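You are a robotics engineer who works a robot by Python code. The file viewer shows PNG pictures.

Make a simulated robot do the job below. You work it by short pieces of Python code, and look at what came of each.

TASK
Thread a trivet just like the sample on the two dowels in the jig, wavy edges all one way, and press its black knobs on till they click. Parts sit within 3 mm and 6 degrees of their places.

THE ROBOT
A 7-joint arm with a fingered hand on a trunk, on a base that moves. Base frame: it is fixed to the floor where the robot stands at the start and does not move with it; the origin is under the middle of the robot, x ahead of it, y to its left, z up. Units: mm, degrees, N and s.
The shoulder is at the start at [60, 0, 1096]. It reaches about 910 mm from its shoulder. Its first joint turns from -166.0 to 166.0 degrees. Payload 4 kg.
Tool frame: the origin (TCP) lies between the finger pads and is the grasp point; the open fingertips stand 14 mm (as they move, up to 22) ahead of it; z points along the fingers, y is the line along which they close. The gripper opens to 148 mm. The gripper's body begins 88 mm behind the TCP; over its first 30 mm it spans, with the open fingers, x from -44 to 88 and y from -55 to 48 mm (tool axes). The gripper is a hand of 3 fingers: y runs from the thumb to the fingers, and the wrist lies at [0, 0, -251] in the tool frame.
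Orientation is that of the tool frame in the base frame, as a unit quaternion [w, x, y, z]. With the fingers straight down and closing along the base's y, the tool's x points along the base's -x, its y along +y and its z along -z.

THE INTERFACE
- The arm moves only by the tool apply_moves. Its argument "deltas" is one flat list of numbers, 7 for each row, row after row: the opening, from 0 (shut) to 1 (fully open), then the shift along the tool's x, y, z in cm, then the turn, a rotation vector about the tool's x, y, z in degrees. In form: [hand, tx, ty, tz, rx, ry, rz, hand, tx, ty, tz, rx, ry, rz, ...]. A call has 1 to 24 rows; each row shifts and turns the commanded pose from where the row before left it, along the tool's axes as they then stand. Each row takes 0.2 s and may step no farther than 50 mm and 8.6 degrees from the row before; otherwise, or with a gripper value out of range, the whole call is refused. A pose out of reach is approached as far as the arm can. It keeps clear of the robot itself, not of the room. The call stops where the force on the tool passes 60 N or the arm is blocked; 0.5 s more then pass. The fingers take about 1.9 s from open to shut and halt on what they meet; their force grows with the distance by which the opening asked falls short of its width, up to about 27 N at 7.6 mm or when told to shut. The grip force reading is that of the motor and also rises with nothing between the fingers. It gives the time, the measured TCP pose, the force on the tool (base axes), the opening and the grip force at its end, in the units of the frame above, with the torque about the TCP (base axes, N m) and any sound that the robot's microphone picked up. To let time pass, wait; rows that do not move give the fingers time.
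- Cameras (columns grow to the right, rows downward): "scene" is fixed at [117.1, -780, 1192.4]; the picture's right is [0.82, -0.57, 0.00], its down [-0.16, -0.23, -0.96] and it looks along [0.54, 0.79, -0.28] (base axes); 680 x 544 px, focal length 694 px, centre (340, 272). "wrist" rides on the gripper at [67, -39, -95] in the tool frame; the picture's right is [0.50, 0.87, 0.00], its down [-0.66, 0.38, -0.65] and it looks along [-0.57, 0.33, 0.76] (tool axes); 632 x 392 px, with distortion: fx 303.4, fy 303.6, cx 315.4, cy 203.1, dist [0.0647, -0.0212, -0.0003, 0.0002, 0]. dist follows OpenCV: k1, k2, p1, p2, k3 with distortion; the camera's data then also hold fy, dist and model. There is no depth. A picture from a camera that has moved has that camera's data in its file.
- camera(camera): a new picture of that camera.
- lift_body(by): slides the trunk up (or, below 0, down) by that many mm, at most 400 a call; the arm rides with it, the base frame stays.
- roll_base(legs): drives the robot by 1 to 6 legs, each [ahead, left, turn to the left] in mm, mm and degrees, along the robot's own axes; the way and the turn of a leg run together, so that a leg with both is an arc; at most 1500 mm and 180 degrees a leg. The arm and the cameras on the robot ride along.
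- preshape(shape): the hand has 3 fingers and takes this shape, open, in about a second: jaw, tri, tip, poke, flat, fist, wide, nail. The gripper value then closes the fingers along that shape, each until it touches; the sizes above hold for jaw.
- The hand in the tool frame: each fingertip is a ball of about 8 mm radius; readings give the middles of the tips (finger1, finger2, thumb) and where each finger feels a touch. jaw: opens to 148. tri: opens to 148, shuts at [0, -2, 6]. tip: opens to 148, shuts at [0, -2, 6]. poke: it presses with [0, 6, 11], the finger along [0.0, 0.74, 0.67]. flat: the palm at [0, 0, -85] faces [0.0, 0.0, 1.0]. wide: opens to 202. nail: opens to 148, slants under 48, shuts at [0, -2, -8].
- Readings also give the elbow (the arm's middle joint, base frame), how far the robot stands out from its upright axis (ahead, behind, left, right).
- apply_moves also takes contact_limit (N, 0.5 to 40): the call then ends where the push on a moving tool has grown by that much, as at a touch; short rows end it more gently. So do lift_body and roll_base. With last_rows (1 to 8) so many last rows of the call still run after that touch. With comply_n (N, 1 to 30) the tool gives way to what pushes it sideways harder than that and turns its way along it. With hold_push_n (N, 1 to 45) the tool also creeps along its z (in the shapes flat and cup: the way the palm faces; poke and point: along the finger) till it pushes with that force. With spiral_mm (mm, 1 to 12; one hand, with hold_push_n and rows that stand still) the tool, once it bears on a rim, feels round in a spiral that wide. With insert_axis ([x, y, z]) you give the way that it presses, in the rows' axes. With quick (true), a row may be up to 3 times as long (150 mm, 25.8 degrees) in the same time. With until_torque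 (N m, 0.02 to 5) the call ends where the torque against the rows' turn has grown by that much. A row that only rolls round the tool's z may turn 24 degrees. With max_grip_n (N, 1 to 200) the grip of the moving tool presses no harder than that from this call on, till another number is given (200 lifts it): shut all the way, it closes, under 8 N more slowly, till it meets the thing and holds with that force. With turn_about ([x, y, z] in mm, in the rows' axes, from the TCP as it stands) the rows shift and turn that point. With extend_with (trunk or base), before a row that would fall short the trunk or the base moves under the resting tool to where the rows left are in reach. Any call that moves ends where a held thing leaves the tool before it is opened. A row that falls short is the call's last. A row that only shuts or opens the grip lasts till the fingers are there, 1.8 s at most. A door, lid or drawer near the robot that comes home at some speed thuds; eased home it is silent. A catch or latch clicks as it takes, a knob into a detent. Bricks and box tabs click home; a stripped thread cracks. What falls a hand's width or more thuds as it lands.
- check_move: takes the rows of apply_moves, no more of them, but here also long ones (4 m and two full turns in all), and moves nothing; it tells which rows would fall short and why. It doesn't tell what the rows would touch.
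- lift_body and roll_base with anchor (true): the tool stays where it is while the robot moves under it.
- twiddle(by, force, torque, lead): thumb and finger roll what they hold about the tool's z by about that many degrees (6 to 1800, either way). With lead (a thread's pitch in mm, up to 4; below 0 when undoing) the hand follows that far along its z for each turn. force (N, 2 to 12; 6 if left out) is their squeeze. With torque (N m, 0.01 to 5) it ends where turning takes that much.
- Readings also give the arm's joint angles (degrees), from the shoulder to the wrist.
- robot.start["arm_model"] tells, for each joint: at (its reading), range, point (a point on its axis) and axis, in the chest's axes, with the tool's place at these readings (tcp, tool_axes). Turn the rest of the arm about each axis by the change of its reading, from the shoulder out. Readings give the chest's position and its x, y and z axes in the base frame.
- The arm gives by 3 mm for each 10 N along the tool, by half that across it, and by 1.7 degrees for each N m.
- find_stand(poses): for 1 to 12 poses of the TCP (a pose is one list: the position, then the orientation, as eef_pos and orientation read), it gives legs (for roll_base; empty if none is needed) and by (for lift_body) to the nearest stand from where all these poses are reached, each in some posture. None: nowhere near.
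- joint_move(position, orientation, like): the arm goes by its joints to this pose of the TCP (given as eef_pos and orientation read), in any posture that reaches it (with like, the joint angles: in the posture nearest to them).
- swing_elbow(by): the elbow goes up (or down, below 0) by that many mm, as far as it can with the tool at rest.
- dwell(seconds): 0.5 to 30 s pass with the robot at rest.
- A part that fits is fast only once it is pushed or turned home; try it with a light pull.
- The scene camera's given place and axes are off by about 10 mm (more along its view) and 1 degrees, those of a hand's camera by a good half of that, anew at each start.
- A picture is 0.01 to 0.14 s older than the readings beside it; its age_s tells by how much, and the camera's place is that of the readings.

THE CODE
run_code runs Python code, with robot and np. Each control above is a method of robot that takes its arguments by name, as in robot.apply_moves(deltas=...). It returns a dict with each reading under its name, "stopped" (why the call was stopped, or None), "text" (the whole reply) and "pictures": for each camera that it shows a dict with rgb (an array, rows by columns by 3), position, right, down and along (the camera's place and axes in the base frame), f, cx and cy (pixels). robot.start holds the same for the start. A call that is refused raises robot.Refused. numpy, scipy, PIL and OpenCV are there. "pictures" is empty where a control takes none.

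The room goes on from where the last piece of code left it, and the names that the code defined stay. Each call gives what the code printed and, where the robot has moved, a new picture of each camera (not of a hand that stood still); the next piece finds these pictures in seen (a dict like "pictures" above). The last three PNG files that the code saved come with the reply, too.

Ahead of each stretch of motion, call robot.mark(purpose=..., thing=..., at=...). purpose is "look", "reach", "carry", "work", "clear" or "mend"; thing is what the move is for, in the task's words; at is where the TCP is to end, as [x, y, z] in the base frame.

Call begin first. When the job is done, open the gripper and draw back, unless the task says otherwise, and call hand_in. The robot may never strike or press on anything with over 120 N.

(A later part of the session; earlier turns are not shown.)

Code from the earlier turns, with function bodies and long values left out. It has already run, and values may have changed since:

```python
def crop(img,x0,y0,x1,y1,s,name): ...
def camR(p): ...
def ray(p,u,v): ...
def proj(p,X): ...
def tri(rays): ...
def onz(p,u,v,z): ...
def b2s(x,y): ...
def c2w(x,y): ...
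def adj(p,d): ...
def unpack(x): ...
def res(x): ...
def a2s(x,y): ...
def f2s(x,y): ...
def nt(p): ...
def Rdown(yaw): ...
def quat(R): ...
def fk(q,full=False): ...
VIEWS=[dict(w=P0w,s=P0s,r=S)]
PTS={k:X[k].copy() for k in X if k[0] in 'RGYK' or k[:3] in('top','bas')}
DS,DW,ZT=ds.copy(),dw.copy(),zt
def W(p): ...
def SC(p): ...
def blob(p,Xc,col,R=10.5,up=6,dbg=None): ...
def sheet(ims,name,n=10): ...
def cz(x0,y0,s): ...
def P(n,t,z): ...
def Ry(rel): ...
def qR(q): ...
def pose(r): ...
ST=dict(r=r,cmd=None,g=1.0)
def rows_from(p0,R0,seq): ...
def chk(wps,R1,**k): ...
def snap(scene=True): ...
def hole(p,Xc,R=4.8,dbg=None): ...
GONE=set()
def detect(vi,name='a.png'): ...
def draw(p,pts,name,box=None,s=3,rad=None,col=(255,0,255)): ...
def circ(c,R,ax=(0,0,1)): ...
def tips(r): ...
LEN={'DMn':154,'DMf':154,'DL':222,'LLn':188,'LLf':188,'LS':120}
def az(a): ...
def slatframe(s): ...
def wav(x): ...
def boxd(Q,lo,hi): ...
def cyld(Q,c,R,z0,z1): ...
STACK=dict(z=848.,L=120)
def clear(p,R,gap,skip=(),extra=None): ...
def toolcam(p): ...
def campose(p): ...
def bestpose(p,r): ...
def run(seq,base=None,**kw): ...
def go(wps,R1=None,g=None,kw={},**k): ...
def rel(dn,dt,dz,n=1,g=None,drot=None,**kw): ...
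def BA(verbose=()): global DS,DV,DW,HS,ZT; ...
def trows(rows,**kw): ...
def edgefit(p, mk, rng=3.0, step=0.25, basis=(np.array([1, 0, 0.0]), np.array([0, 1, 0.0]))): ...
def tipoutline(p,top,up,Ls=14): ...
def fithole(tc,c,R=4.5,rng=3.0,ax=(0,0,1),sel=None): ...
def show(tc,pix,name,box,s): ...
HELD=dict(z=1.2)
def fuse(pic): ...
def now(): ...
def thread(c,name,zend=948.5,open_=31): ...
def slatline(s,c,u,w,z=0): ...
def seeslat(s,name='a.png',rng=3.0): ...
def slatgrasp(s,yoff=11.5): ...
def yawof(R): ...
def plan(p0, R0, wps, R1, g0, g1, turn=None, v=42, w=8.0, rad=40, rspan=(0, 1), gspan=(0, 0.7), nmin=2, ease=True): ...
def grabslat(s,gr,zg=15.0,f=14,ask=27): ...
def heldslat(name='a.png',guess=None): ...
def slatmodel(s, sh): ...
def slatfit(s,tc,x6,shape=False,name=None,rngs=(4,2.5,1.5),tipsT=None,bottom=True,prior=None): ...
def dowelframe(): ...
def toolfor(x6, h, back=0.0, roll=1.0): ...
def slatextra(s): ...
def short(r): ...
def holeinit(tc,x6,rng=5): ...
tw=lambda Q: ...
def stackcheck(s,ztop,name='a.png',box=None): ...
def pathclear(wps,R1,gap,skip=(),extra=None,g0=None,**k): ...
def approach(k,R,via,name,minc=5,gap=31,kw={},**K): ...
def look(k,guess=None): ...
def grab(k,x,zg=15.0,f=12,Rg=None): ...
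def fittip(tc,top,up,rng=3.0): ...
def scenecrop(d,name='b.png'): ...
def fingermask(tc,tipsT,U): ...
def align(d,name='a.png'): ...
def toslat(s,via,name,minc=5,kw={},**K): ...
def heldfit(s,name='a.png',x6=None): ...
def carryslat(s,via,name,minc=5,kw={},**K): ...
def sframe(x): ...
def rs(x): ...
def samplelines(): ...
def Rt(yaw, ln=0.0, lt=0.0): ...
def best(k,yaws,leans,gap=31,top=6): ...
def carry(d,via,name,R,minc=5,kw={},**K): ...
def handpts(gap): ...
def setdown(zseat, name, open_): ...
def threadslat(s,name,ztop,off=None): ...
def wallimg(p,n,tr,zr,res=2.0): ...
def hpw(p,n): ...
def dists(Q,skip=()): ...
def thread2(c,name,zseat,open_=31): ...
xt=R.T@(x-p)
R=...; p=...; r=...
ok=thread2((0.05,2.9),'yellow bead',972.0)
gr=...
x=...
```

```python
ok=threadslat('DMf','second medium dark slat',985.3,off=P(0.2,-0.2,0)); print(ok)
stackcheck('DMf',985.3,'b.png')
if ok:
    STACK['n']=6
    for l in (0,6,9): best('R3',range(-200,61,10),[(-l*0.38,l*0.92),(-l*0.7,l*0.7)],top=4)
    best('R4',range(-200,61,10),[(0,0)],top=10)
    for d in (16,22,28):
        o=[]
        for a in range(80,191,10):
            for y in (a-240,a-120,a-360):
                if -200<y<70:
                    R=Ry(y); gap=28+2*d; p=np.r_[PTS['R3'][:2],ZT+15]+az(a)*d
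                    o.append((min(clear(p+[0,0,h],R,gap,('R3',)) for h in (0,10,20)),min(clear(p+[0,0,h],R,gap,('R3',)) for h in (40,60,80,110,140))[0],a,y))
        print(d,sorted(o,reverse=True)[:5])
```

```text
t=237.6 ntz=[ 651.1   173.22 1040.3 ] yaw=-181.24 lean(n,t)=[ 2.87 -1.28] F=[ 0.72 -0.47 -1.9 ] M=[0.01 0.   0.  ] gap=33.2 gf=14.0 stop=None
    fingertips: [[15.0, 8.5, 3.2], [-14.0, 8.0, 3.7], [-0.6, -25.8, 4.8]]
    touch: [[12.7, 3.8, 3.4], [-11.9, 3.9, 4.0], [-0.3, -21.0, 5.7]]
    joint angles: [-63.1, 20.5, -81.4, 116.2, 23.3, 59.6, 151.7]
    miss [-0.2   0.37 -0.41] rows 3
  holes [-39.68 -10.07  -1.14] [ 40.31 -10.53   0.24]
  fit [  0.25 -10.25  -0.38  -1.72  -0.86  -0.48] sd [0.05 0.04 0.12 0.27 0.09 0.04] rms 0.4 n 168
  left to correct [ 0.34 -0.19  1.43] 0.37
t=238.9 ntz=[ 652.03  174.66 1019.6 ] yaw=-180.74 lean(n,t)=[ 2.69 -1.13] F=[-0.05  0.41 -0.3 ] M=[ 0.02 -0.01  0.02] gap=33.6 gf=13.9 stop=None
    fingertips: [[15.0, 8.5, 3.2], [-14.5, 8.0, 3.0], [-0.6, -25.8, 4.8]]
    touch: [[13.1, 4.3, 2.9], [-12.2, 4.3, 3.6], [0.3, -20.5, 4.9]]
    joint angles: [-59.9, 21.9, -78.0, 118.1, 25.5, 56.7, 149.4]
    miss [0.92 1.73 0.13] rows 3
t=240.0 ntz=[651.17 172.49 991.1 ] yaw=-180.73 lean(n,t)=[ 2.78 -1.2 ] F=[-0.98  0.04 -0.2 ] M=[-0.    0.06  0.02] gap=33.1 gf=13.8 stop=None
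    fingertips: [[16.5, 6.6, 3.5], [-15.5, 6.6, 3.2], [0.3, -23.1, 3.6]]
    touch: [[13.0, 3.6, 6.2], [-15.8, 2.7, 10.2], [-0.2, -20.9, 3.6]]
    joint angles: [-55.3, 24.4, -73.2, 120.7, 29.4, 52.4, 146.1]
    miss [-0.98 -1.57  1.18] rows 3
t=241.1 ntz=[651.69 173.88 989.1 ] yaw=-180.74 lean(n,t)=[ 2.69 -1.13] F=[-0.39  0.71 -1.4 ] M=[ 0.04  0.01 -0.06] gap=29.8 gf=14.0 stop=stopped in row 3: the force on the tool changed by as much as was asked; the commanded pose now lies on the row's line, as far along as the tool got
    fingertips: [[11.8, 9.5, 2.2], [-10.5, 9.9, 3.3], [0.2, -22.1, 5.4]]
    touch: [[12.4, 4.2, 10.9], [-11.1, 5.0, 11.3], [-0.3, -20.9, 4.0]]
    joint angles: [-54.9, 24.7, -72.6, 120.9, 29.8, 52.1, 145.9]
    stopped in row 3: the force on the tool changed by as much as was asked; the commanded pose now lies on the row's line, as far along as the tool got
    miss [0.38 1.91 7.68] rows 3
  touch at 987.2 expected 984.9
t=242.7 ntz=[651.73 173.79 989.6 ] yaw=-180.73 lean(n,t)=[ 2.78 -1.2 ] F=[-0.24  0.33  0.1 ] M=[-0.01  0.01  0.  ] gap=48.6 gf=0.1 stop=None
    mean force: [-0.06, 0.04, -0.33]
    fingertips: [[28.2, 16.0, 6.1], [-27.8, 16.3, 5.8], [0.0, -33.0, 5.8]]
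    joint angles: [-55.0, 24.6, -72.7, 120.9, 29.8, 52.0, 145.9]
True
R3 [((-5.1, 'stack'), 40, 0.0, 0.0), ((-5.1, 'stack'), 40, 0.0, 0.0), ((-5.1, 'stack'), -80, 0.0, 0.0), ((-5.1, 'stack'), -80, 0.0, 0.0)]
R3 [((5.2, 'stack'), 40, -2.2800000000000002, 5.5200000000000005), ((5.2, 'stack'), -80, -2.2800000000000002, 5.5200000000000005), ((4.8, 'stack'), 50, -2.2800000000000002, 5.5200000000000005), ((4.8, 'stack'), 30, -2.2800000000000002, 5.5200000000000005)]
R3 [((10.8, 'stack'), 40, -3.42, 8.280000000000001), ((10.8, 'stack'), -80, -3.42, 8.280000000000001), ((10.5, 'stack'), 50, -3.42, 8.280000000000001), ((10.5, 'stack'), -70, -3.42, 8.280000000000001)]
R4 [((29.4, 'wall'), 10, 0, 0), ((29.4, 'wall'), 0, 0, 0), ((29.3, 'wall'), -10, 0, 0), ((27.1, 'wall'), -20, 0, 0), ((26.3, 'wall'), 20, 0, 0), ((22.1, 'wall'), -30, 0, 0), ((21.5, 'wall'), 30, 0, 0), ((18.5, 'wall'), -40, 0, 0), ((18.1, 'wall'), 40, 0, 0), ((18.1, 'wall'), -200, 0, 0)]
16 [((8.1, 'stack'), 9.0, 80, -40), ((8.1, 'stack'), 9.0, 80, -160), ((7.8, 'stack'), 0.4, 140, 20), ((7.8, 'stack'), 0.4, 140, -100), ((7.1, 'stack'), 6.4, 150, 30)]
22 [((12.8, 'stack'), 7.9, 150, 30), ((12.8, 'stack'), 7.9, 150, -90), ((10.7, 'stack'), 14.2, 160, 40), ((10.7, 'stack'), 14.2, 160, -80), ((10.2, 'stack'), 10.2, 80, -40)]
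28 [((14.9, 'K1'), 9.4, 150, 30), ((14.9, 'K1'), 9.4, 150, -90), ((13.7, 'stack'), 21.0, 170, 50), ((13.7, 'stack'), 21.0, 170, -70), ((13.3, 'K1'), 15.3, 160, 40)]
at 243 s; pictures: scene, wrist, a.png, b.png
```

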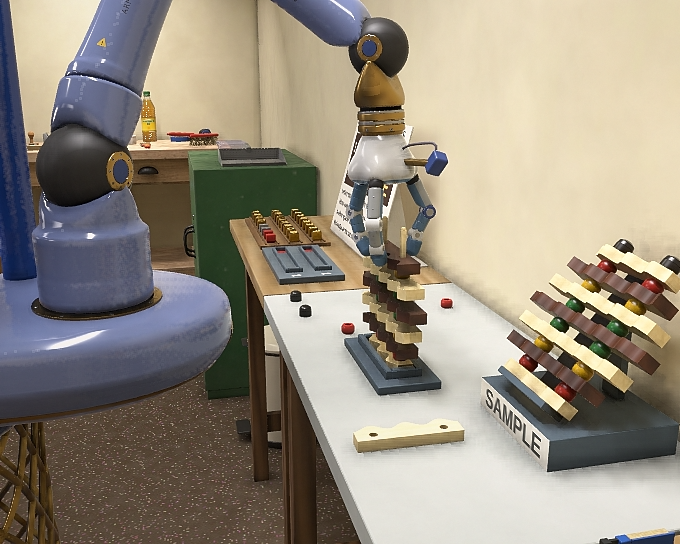

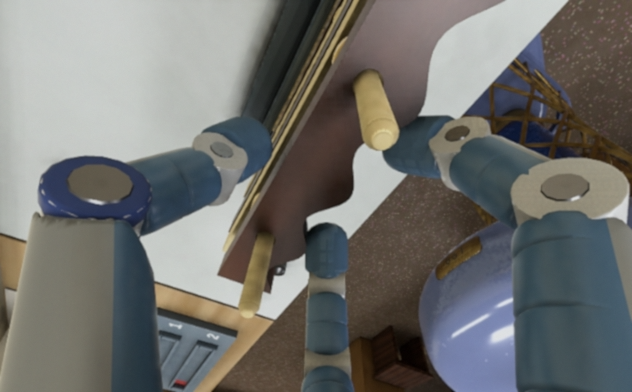

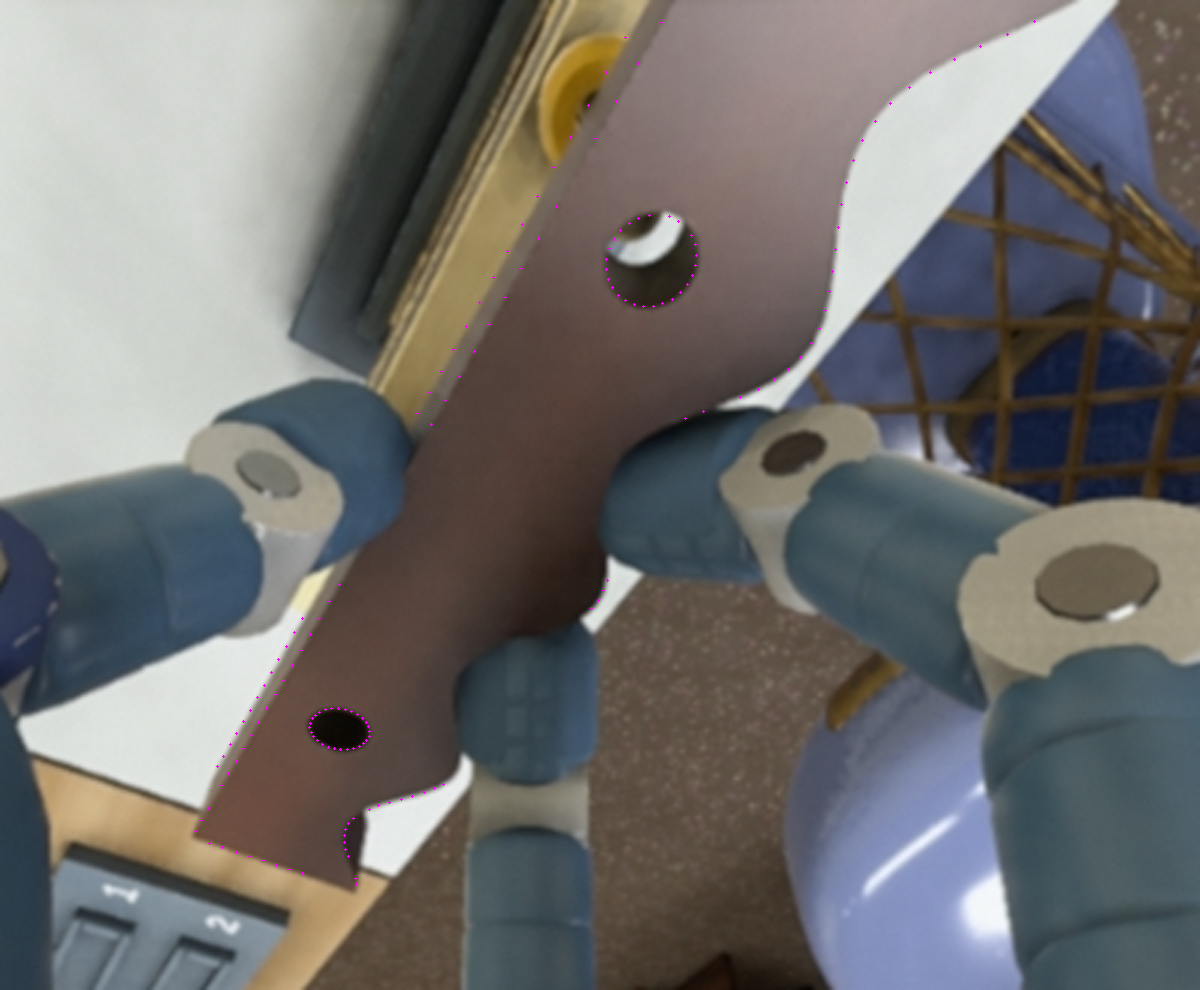

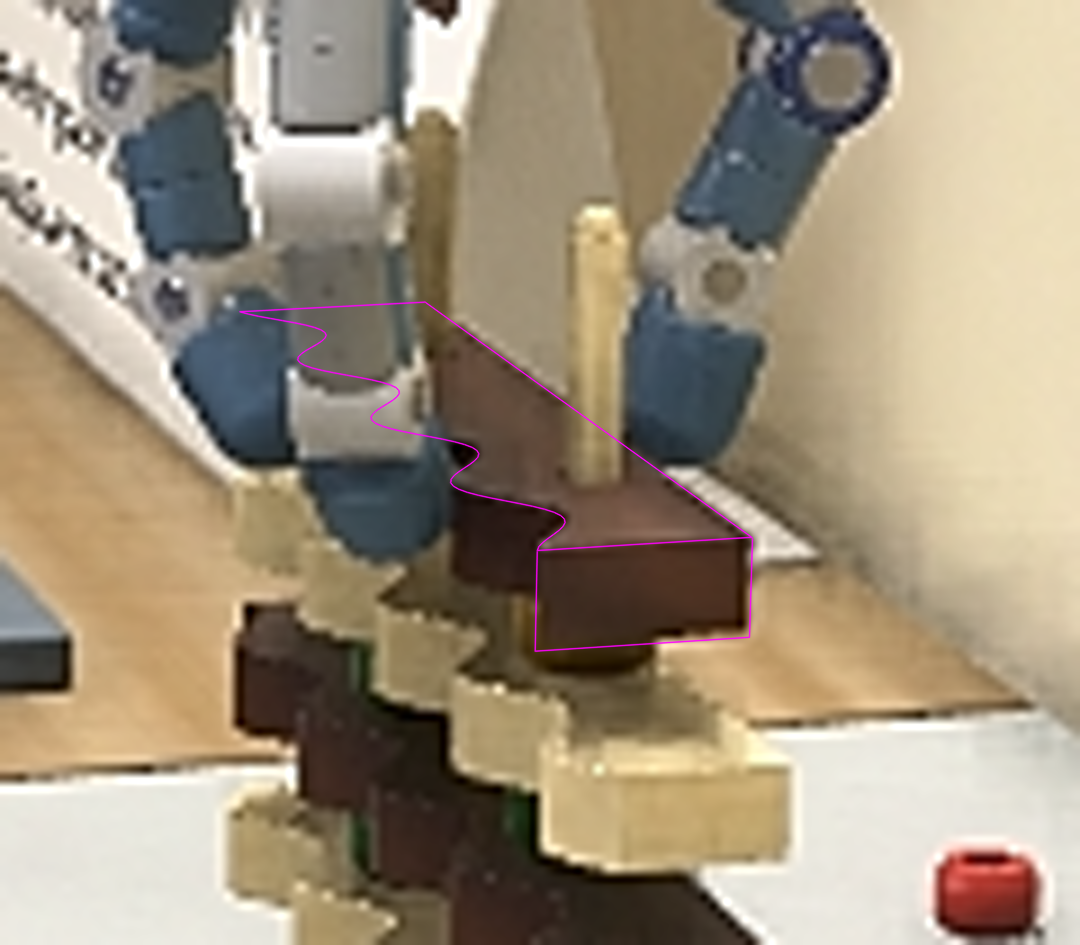

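```python
g_=nt(PTS['R3']+az(160)*22); cur=nt(now()[0]); RG=Ry(-80)
wps=[P(cur[0],cur[1],1066),P(g_[0]-4,g_[1]+8,1066),P(g_[0]-2,g_[1]+3,ZT+80),P(g_[0],g_[1],ZT+34)]; K=dict(rad=[25,50,25],rspan=(0.15,0.62),gspan=(0.3,0.7),w=14,v=40)
pathclear(wps,RG,73,skip=('R3',),**K)
if pathclear(wps,RG,73,skip=('R3','stack'),**K)>4:
    seq=plan(*now(),wps,RG,ST['g'],73/148,**K); cl=[clear(p,R,g*148,('R3',)) for p,R,g in seq[2:]]; print(min(cl))
    if min(cl)[0]>5:
        robot.mark(purpose="reach",thing="third red bead",at=[float(a) for a in P(g_[0],g_[1],ZT+15)])
        go(wps,RG,g=73,kw=dict(quick=True),**K); x=look('R3')
```

```text
clearance [(-0.0, 'stack', [652.0, 173.0, 998.0]), (12.6, 'dowelB', [652.0, 173.0, 1018.0])]
  clearance [(12.6, 'dowelB', [652.0, 173.0, 998.0]), (30.7, 'K1', [614.0, 321.0, 855.0])]
(15.6, 'stack')
t=246.7 ntz=[614.15 322.86 854.5 ] yaw=-80.36 lean(n,t)=[0.02 0.36] F=[-0.41 -0.05  0.1 ] M=[-0.01  0.02  0.  ] gap=71.6 gf=0.0 stop=None
    fingertips: [[37.9, 21.3, 6.2], [-38.1, 22.0, 6.5], [0.5, -44.1, 5.9]]
    joint angles: [-52.3, 32.8, -40.6, 128.9, 42.2, 32.1, 58.6]
    miss [ 0.48  1.47 -0.5 ] rows 18
  seen R3 [634.64 314.7  827.98] shift [0.29 0.83] size 10.9
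at 247 s; pictures: scene, wrist
```

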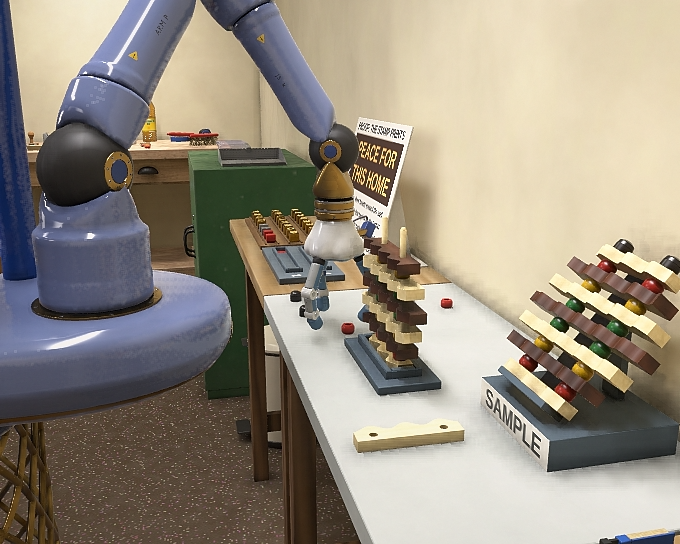

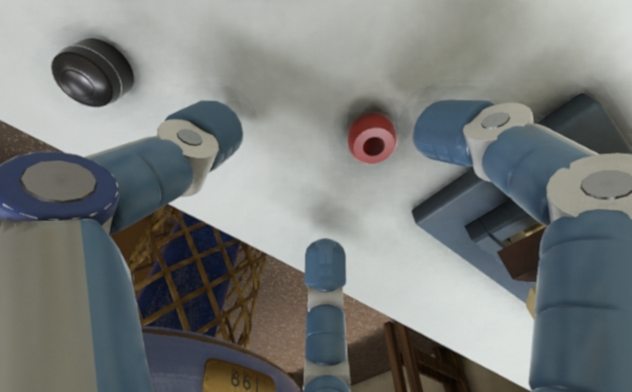

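```python
VIEWS.append(dict(w=seen['wrist'],s=seen['scene'],r=ST['r'])); VR3=len(VIEWS)-1
p,R=now(); x=look('R3'); tgt=x+az(159.6)*21.8; tgt[2]=ZT+15.3
r=run([(np.r_[tgt[:2],p[2]-8],R,ST['g']),(tgt,R,ST['g'])],(p,R),contact_limit=4)
if not r['stopped']:
    r=robot.apply_moves(deltas=[33/148,0,0,0,0,0,0],max_grip_n=12); ST['r']=r; ST['g']=33/148; short(r)
    p,R=now(); x=look('R3',np.r_[p[:2],ZT+7]+az(-20)*4); xt=R.T@(x-p); print(xt)
    if np.linalg.norm(xt[:2])<7.5:
        r=robot.apply_moves(deltas=[0,0,0,0,0,0,0],max_grip_n=12); ST['r']=r; ST['g']=0; short(r)
        p,R=now(); HELD.clear(); HELD['z']=p[2]-ZT-14; GONE.add('R3'); print(HELD)
        if 12<r['finger_gap']<21:
            cur=nt(p); c=carry('B',[P(cur[0]-3,cur[1]+4,1078)],'red bead onto the far dowel',Ry(0),rad=[40,15],rspan=(0.4,0.95),w=14,kw=dict(quick=True),v=38)
```

```text
seen R3 [634.63 314.69 827.98] shift [0.28 0.83] size 10.9
t=247.9 ntz=[614.51 320.85 837.6 ] yaw=-80.14 lean(n,t)=[0.01 0.36] F=[-0.17 -0.93  0.9 ] M=[-0.01 -0.    0.01] gap=71.6 gf=0.0 stop=None
    fingertips: [[37.9, 21.3, 6.2], [-38.1, 22.0, 6.5], [0.5, -44.1, 5.9]]
    joint angles: [-50.7, 35.3, -38.7, 129.2, 46.9, 30.2, 54.4]
    miss [ 0.32 -1.44  1.3 ] rows 2
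t=249.4 ntz=[614.51 320.85 837.7 ] yaw=-80.14 lean(n,t)=[0.01 0.36] F=[-0.56 -0.22 -0.6 ] M=[-0.01 -0.01  0.01] gap=31.9 gf=0.1 stop=None
    mean force: [0.08, -0.04, 0.08]
    fingertips: [[19.0, 11.1, 5.1], [-18.4, 10.3, 4.5], [-0.4, -23.0, 4.7]]
    joint angles: [-50.7, 35.3, -38.7, 129.2, 46.9, 30.2, 54.4]
  seen R3 [617.11 320.16 828.  ] shift [-1.48  0.15] size 10.6
[2.   1.66 8.81]
t=250.9 ntz=[614.51 320.85 837.7 ] yaw=-80.14 lean(n,t)=[0.01 0.36] F=[ 0.7  -0.69 -0.6 ] M=[0.   0.02 0.01] gap=15.8 gf=11.7 stop=None
    mean force: [0.04, -0.17, 0.14]
    fingertips: [[13.9, 8.1, 6.8], [-12.8, 6.5, 5.1], [0.2, -13.6, 4.6]]
    touch: [[9.3, 5.7, 6.2], [-8.6, 6.0, 5.4], [0.5, -7.9, 5.0]]
    joint angles: [-50.7, 35.3, -38.7, 129.2, 46.9, 30.2, 54.4]
{'z': np.float64(1.7606862604535536)}
  clearance [(12.9, 'stack', [615.0, 322.0, 849.0]), (27.1, 'dowelB', [661.0, 213.0, 1062.0])]
t=254.1 ntz=[ 660.49  213.98 1061.7 ] yaw=0.06 lean(n,t)=[-0.13 -0.19] F=[-0.17  0.69 -0.3 ] M=[-0.03  0.03 -0.01] gap=15.8 gf=12.0 stop=None
    fingertips: [[13.9, 8.1, 6.8], [-11.9, 8.0, 5.1], [0.2, -13.6, 4.6]]
    touch: [[9.8, 4.6, 5.8], [-6.6, 6.1, 4.7], [2.6, -7.8, 4.8]]
    joint angles: [-54.0, 12.7, -61.7, 109.9, 12.1, 64.5, -13.3]
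    miss [-0.64  1.06 -0.8 ] rows 13
  dowels used 2 offset from pose (n,t) [0.39 1.01] 0.21 | hole [0.6  1.9  1.76] 0.75 | correction n,t [ -0.43   0.   -36.98]
at 254 s; pictures: scene, wrist, a.png, b.png
```

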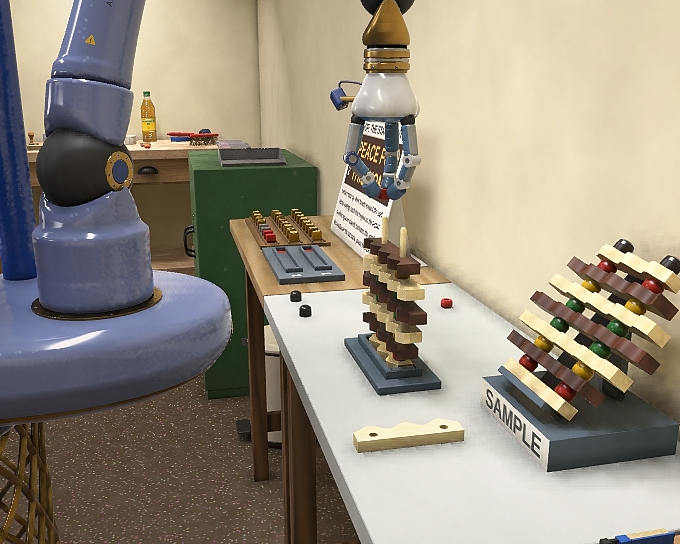

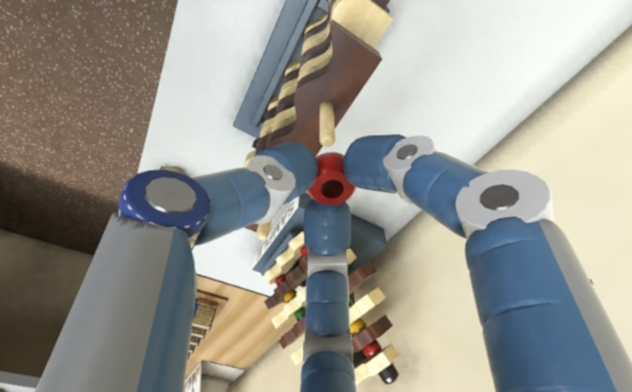

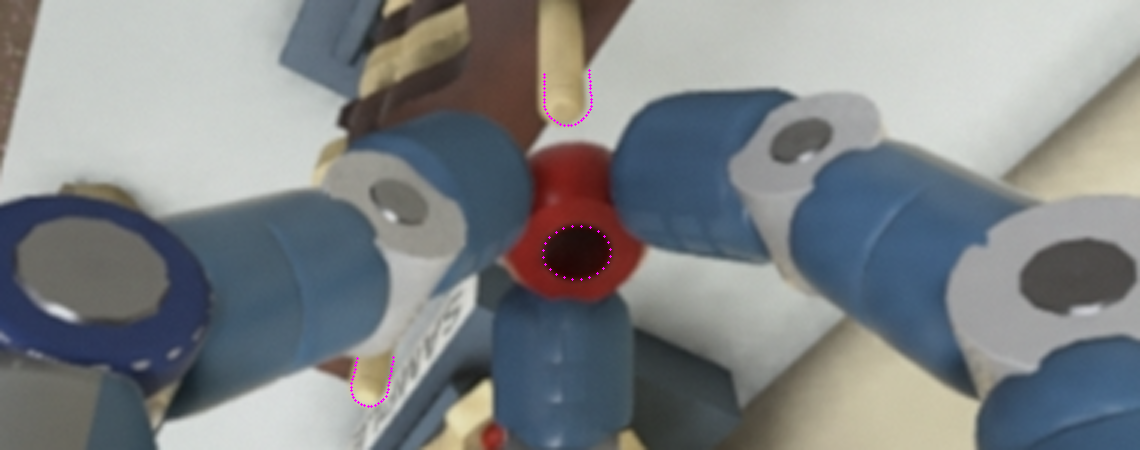

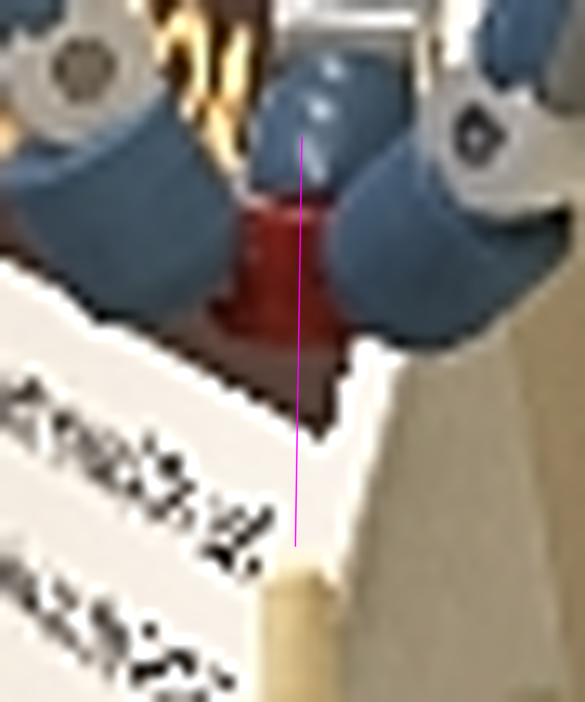

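```python
ok=thread2((-1.15,-0.45),'red bead',999.1+HELD['z']); print(ok)
if ok:
    cur=nt(now()[0]); b=nt(PTS['R4'])
    x=approach('R4',Ry(0),[P(cur[0],cur[1],1064),P(b[0]-25,b[1]-25,1055)],'fourth red bead',minc=-2,rad=[25,90,25],v=44)
```

```text
t=256.0 ntz=[ 658.72  213.28 1028.7 ] yaw=0.06 lean(n,t)=[-0.13 -0.19] F=[ 0.37 -0.93  0.  ] M=[0.03 0.01 0.01] gap=16.0 gf=12.3 stop=None
    fingertips: [[13.9, 8.1, 6.8], [-11.9, 8.0, 5.1], [0.2, -13.6, 4.6]]
    touch: [[10.0, 6.3, 4.8], [-6.9, 5.3, 5.3], [1.1, -8.0, 4.8]]
    joint angles: [-51.4, 15.6, -59.5, 113.8, 15.3, 59.1, -15.9]
    miss [-0.18  0.43  1.4 ] rows 3
t=257.1 ntz=[ 659.3  212.1 1006.2] yaw=0.06 lean(n,t)=[-0.13 -0.19] F=[-0.91 -1.22 -0.1 ] M=[-0.01 -0.03 -0.03] gap=16.0 gf=11.4 stop=None
    fingertips: [[13.9, 8.1, 6.8], [-11.9, 8.0, 5.1], [0.2, -13.6, 4.6]]
    touch: [[10.2, 5.8, 4.8], [-6.7, 6.2, 5.6], [1.5, -8.3, 4.8]]
    joint angles: [-49.1, 17.9, -57.6, 115.9, 17.9, 55.6, -18.3]
    miss [ 0.49 -1.43  0.34] rows 3
t=258.3 ntz=[ 659.04  211.68 1001.3 ] yaw=0.06 lean(n,t)=[-0.13 -0.19] F=[ 0.48 -0.67  1.6 ] M=[ 0.03  0.   -0.01] gap=15.7 gf=11.8 stop=stopped in row 3: the force on the tool changed by as much as was asked; the commanded pose now lies on the row's line, as far along as the tool got
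    fingertips: [[14.3, 7.5, 4.3], [-13.7, 8.2, 5.0], [-0.2, -13.8, 4.5]]
    touch: [[9.9, 5.0, 5.3], [-7.9, 5.4, 5.2], [1.0, -9.4, 4.9]]
    joint angles: [-48.4, 18.4, -57.0, 116.3, 18.5, 55.0, -18.8]
    stopped in row 3: the force on the tool changed by as much as was asked; the commanded pose now lies on the row's line, as far along as the tool got
    miss [ 0.24 -1.45  3.94] rows 3
  touch at 1000.6 expected 1000.9
t=259.4 ntz=[ 659.06  211.9  1001.  ] yaw=0.06 lean(n,t)=[-0.13 -0.19] F=[-0.2 -0.3  0.5] M=[-0.02  0.   -0.02] gap=31.6 gf=0.0 stop=None
    mean force: [-0.13, -0.37, 0.51]
    fingertips: [[19.8, 12.4, 5.7], [-20.3, 12.1, 4.8], [0.6, -23.2, 6.1]]
    joint angles: [-48.5, 18.4, -57.0, 116.3, 18.6, 54.9, -18.8]
True
  clearance [(10.0, 'dowelB', [660.0, 212.0, 1012.0]), (29.4, 'wall', [832.0, 400.0, 879.0]), (75.1, 'stack', [728.0, 288.0, 1060.0])]
t=262.5 ntz=[830.31 401.45 855.8 ] yaw=0.06 lean(n,t)=[-0.19  0.13] F=[-0.61 -0.35 -0.2 ] M=[ 0.04 -0.01 -0.03] gap=30.6 gf=0.0 stop=None
    fingertips: [[19.5, 11.3, 5.9], [-20.4, 11.9, 5.8], [0.6, -23.2, 6.1]]
    joint angles: [-39.6, 61.2, -39.8, 70.4, 39.7, 62.0, -4.4]
    miss [-1.94  0.99  0.8 ] rows 13
  seen R4 [832.74 400.22 828.  ] shift [ 0.49 -0.25] size 10.8
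at 263 s; pictures: scene, wrist
```

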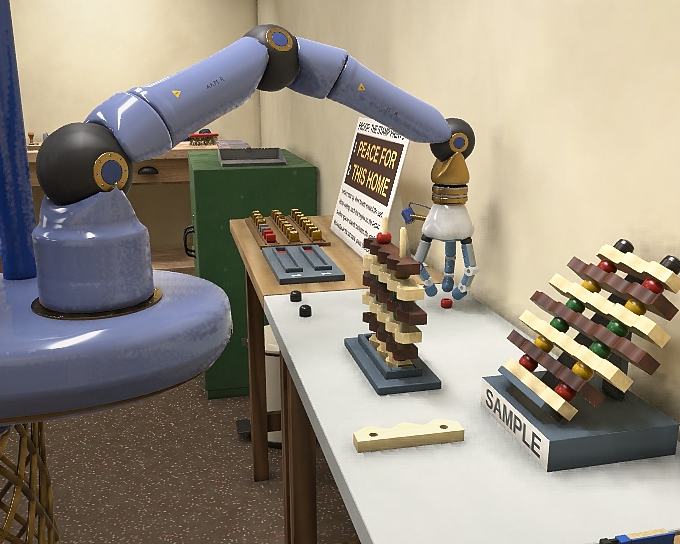

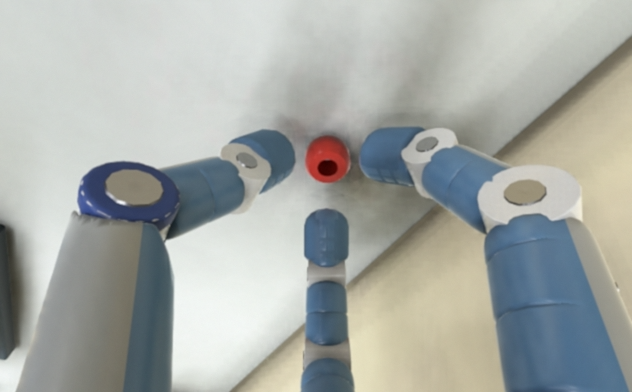

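```python
x=look('R4')
if grab('R4',x,zg=15.3):
    cur=nt(now()[0]); c=carry('A',[P(cur[0],cur[1],880),P(765,280,1078)],'red bead onto the near dowel',Ry(0),rad=[25,70,15])
```

```text
seen R4 [832.73 400.21 828.  ] shift [ 0.49 -0.25] size 10.8
t=263.8 ntz=[833.02 401.13 838.4 ] yaw=0.06 lean(n,t)=[-0.19  0.13] F=[-0.33  0.3   0.6 ] M=[0.01 0.   0.  ] gap=30.6 gf=0.0 stop=None
    fingertips: [[19.5, 11.3, 5.9], [-20.4, 11.9, 5.8], [0.6, -23.2, 6.1]]
    joint angles: [-38.7, 63.1, -38.8, 69.9, 40.2, 60.4, -4.7]
    miss [0.27 0.94 2.1 ] rows 2
t=265.1 ntz=[833.11 401.17 838.4 ] yaw=0.06 lean(n,t)=[-0.03  0.16] F=[-0.07 -0.35 -0.1 ] M=[-0.02  0.01 -0.02] gap=17.4 gf=12.0 stop=None
    mean force: [-0.02, 0.05, 0.16]
    fingertips: [[11.8, 7.1, 4.4], [-11.6, 7.0, 5.3], [0.0, -16.1, 5.0]]
    touch: [[8.0, 2.8, 4.4], [-7.7, 4.2, 4.8], [0.3, -10.7, 4.7]]
    joint angles: [-38.7, 63.0, -38.8, 69.9, 40.2, 60.4, -4.7]
  top of it at tool z 2.32
  clearance [(27.0, 'dowelA', [662.0, 133.0, 1062.0]), (28.4, 'wall', [833.0, 401.0, 849.0]), (46.4, 'dowelB', [704.0, 194.0, 1076.0]), (96.5, 'stack', [763.0, 279.0, 1060.0])]
t=268.1 ntz=[ 659.6   131.83 1063.  ] yaw=0.22 lean(n,t)=[ 0.19 -0.13] F=[-0.74  0.78 -0.2 ] M=[-0.02 -0.01 -0.02] gap=17.9 gf=12.2 stop=None
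    fingertips: [[11.8, 7.1, 4.4], [-11.6, 5.7, 4.7], [0.6, -17.1, 4.4]]
    touch: [[7.7, 2.7, 4.8], [-9.9, 3.4, 4.9], [0.2, -12.8, 4.4]]
    joint angles: [-38.7, 14.2, -59.2, 108.3, 13.6, 64.8, -26.3]
    miss [-1.91 -0.68  0.5 ] rows 13
  dowels used 1 offset from pose (n,t) [-0.21  0.5 ] 0.23 | hole [-1.5  -1.6   2.32] 0.76 | correction n,t [  3.4    2.17 -36.37]
at 268 s; pictures: scene, wrist, a.png, b.png
```

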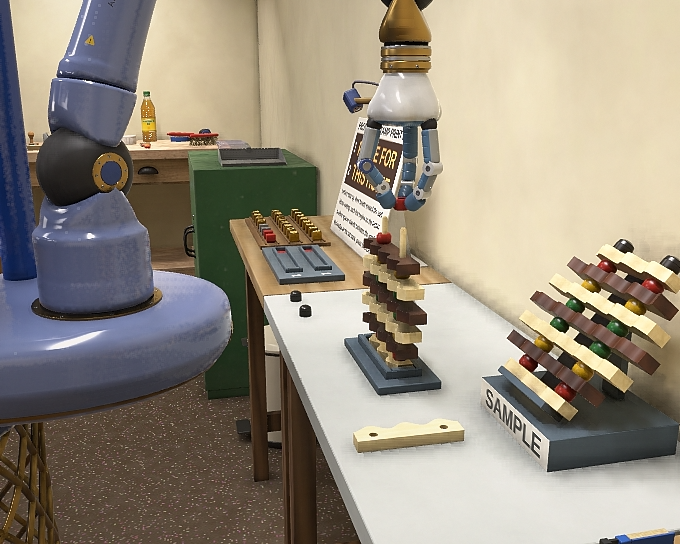

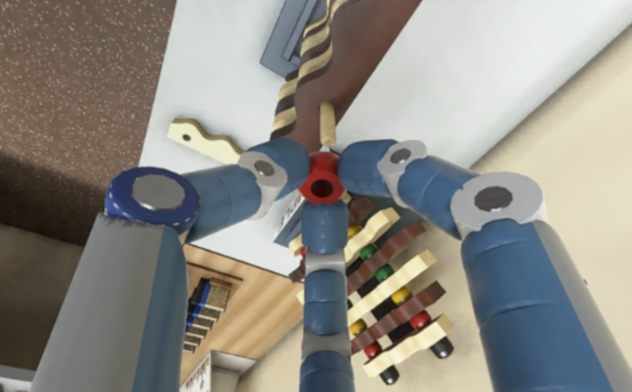

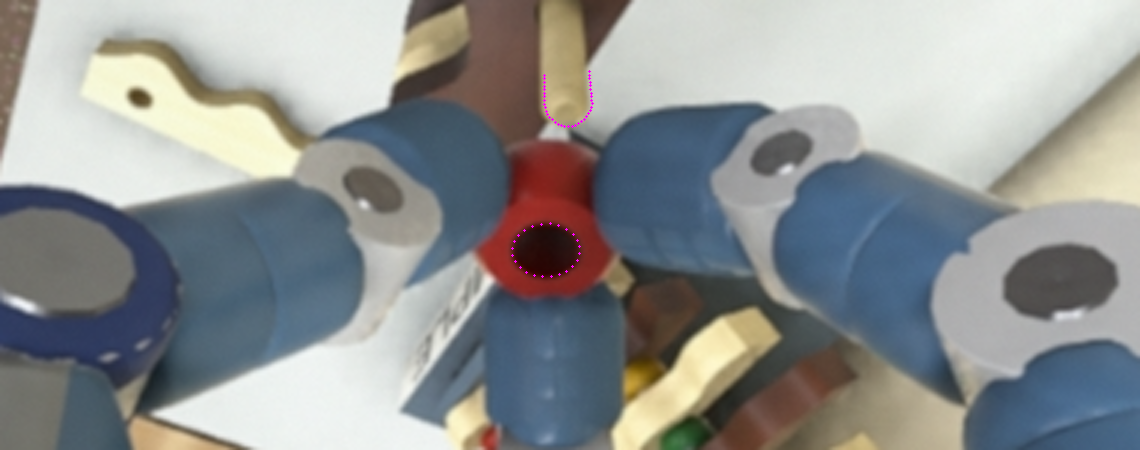

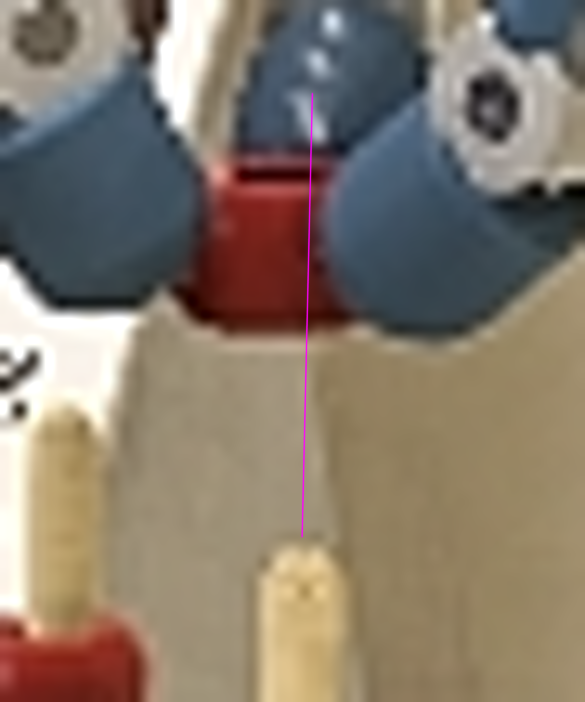

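```python
ok=thread2((3.6,1.8),'red bead',999.1+HELD['z']-0.3); print(ok)
if ok:
    cur=nt(now()[0]); g_=nt(slatgrasp('LS')[0])
    gr=toslat('LS',[P(cur[0],cur[1],1062),P(g_[0],g_[1]+5,1058)],'short light slat',minc=-2,rad=[25,70,25],rspan=(0.12,0.8),gspan=(0.3,0.7),w=13,kw=dict(quick=True),v=42)
```

```text
t=269.9 ntz=[ 664.23  133.45 1028.2 ] yaw=0.06 lean(n,t)=[ 0.1  -0.06] F=[ 0.11 -0.28  0.8 ] M=[ 0.02 -0.    0.03] gap=17.9 gf=12.2 stop=None
    fingertips: [[11.8, 5.5, 5.7], [-11.6, 5.7, 4.7], [0.6, -17.1, 4.4]]
    touch: [[9.3, 2.1, 5.2], [-9.1, 2.0, 4.7], [0.2, -11.4, 5.2]]
    joint angles: [-37.2, 18.7, -58.7, 111.0, 18.4, 60.3, -30.1]
    miss [ 1.16 -0.7   0.9 ] rows 3
t=270.9 ntz=[ 665.12  132.84 1007.1 ] yaw=0.06 lean(n,t)=[ 0.1  -0.06] F=[-0.24 -0.2   0.3 ] M=[-0.03  0.04 -0.03] gap=17.8 gf=11.7 stop=None
    fingertips: [[11.8, 5.5, 5.7], [-13.4, 6.5, 5.1], [0.6, -17.1, 4.4]]
    touch: [[7.7, 2.0, 5.8], [-9.4, 1.2, 5.7], [0.2, -12.3, 5.2]]
    joint angles: [-35.4, 20.7, -56.8, 112.9, 20.7, 57.1, -31.9]
    miss [ 0.48 -1.02  0.98] rows 3
t=272.3 ntz=[ 665.32  133.14 1001.9 ] yaw=0.22 lean(n,t)=[ 0.1  -0.06] F=[0.65 0.26 1.  ] M=[0.   0.02 0.02] gap=18.3 gf=11.9 stop=stopped in row 3: the force on the tool changed by as much as was asked; the commanded pose now lies on the row's line, as far along as the tool got
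    fingertips: [[11.8, 5.5, 5.7], [-13.4, 6.5, 5.1], [0.6, -17.1, 4.4]]
    touch: [[7.9, 2.1, 5.3], [-9.3, 1.7, 4.4], [1.2, -12.4, 4.9]]
    joint angles: [-34.8, 21.2, -56.2, 113.3, 21.2, 56.3, -32.4]
    stopped in row 3: the force on the tool changed by as much as was asked; the commanded pose now lies on the row's line, as far along as the tool got
    miss [ 0.16 -0.43  4.28] rows 3
  touch at 1001.3 expected 1001.1
t=273.7 ntz=[ 665.42  133.17 1001.5 ] yaw=0.22 lean(n,t)=[ 0.1  -0.06] F=[ 0.17 -0.69 -1.4 ] M=[ 0.   -0.01  0.  ] gap=31.9 gf=0.0 stop=None
    mean force: [0.09, -0.2, 0.78]
    fingertips: [[20.0, 10.5, 5.0], [-19.6, 11.1, 6.6], [0.1, -23.6, 6.5]]
    joint angles: [-34.8, 21.2, -56.2, 113.4, 21.3, 56.2, -32.4]
True
  grasp [617.99 -24.6  834.88] 88.9 (51.6, 'stack')
  clearance [(7.2, 'dowelA', [665.0, 133.0, 1013.0]), (54.4, 'stack', [618.0, -25.0, 856.0])]
t=276.5 ntz=[617.34 -24.04 857.2 ] yaw=88.63 lean(n,t)=[-0.31  0.41] F=[ 0.07 -0.19 -0.6 ] M=[-0.03 -0.    0.01] gap=55.1 gf=0.1 stop=None
    fingertips: [[29.8, 17.1, 4.8], [-29.2, 18.6, 6.7], [0.1, -35.1, 5.7]]
    joint angles: [11.1, 36.6, -30.2, 114.6, 29.8, 37.1, -150.2]
    miss [-0.65  0.56  1.2 ] rows 12
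  hole 0 [577.66 -36.01 834.91] shift [-0.3 -0.2] 0.71
  hole 1 [657.06 -36.78 834.85] shift [-0.8  -0.39] 0.74
  spacing 79.4
  grasp now [617.47 -24.9  834.88] 88.74
at 276 s; pictures: scene, wrist, a.png
```

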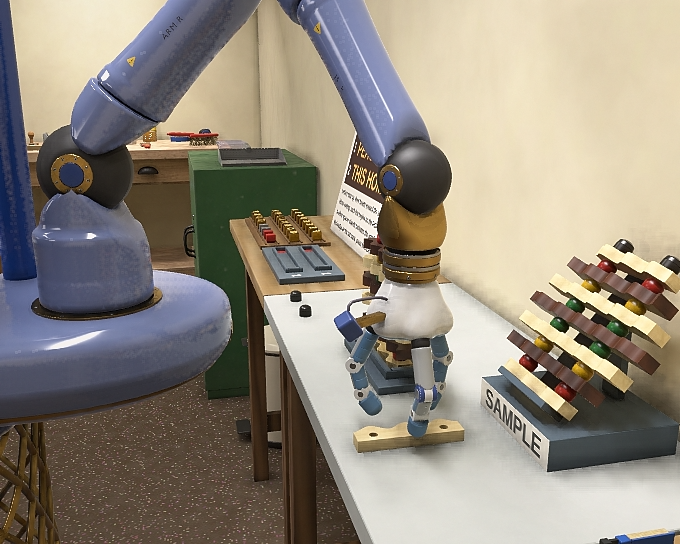

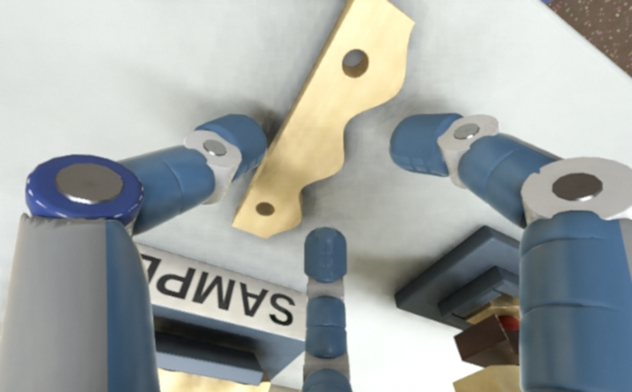

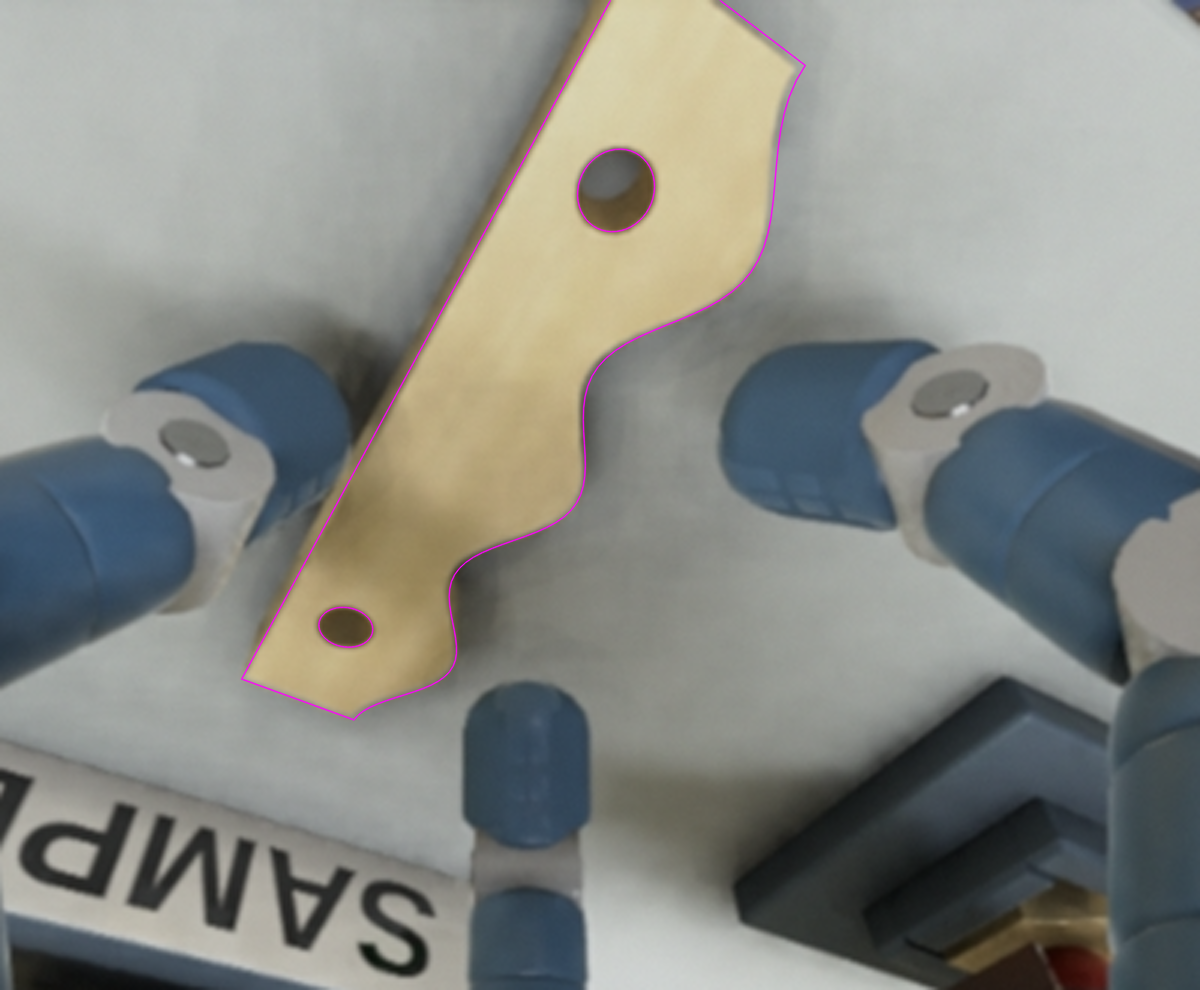

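```python
LEN['LS']=119
if grabslat('LS',gr,zg=15.3):
    x=heldfit('LS','c.png'); cur=nt(now()[0]); HELD['x'][1]-=1.7
    K=dict(rad=[30,80,30],rspan=(0.06,0.97),turn=-269,w=16,v=40); via=[P(cur[0],cur[1],900),P(612,0,1068),P(622,150,1068)]
    tp,tR=toolfor(HELD['x'],20,17); seq=plan(*now(),via+[tp],tR,ST['g'],ST['g'],**K); print(len(seq),robot.check_move(deltas=rows_from(*now(),seq))['text'])
    x=carryslat('LS',via,'short light slat onto the dowels',kw=dict(quick=True),**K)
```

```text
t=277.6 ntz=[618.73 -26.18 837.5 ] yaw=88.74 lean(n,t)=[ 0.18 -0.32] F=[0.91 0.15 0.6 ] M=[-0.01 -0.    0.  ] gap=55.1 gf=0.1 stop=None
    fingertips: [[29.8, 17.1, 4.8], [-29.2, 18.6, 6.7], [0.1, -35.1, 5.7]]
    joint angles: [12.7, 38.6, -27.9, 115.1, 31.5, 33.5, -151.5]
    miss [ 1.26 -1.29  1.2 ] rows 2
t=279.3 ntz=[617.5  -30.66 837.3 ] yaw=88.74 lean(n,t)=[ 0.06 -0.34] F=[ 0.19  0.07 -0.4 ] M=[ 0.02 -0.    0.01] gap=30.9 gf=10.1 stop=None
    mean force: [0.11, -0.14, 0.31]
    fingertips: [[17.0, 11.6, 4.8], [-17.2, 12.0, 4.7], [0.1, -22.6, 6.6]]
    touch: [[15.1, 6.5, 5.1], [-14.0, 6.6, 4.7], [-0.7, -16.8, 6.3]]
    joint angles: [13.6, 38.9, -27.8, 114.5, 31.3, 33.8, -152.0]
  top of it at tool z 1.5
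  holes [-38.9  -6.4   1.5] [40.4 -6.7  1.5]
  fit [ 0.43 -6.31  2.07 -2.03  0.1  -0.18] sd [0.04 0.04 0.12 0.26 0.12 0.05] rms 0.45 n 174
21 every row is in reach
fingertips at the last pose, as now bent (base frame): [[636.0, -86.0, 1054.0], [649.0, -54.0, 1054.0], [675.0, -82.0, 1054.0]]
  clearance [(22.7, 'dowelA', [636.0, 173.0, 1059.0]), (42.8, 'stack', [615.0, -15.0, 984.0]), (53.2, 'samplebase', [617.0, -31.0, 843.0]), (58.5, 'sample', [617.0, -31.0, 882.0])]
t=283.8 ntz=[ 634.59  173.32 1059.3 ] yaw=-180.35 lean(n,t)=[2.26 0.27] F=[-0.17 -0.39 -0.2 ] M=[ 0.01  0.01 -0.03] gap=31.1 gf=14.1 stop=None
    fingertips: [[16.5, 10.5, 3.5], [-16.3, 10.8, 5.7], [0.1, -22.6, 6.6]]
    touch: [[14.2, 6.3, 4.0], [-14.2, 6.0, 5.1], [1.0, -17.8, 4.2]]
    joint angles: [-56.6, 66.8, -113.2, 116.9, 60.7, 97.6, 112.4]
    miss [-1.66  0.27  0.42] rows 21
  holes [-40.27  -6.68   2.14] [40.13 -7.03  2.  ]
  fit [ 0.31 -6.91  1.63 -2.59  0.25 -0.22] sd [0.05 0.05 0.12 0.24 0.11 0.05] rms 0.48 n 168
  dowel offset by top face [2.59 2.12 0.11] 0.56 by outline [-2.58 -2.62 -0.11] 0.23
at 284 s; pictures: scene, wrist, c.png, a.png, b.png
```

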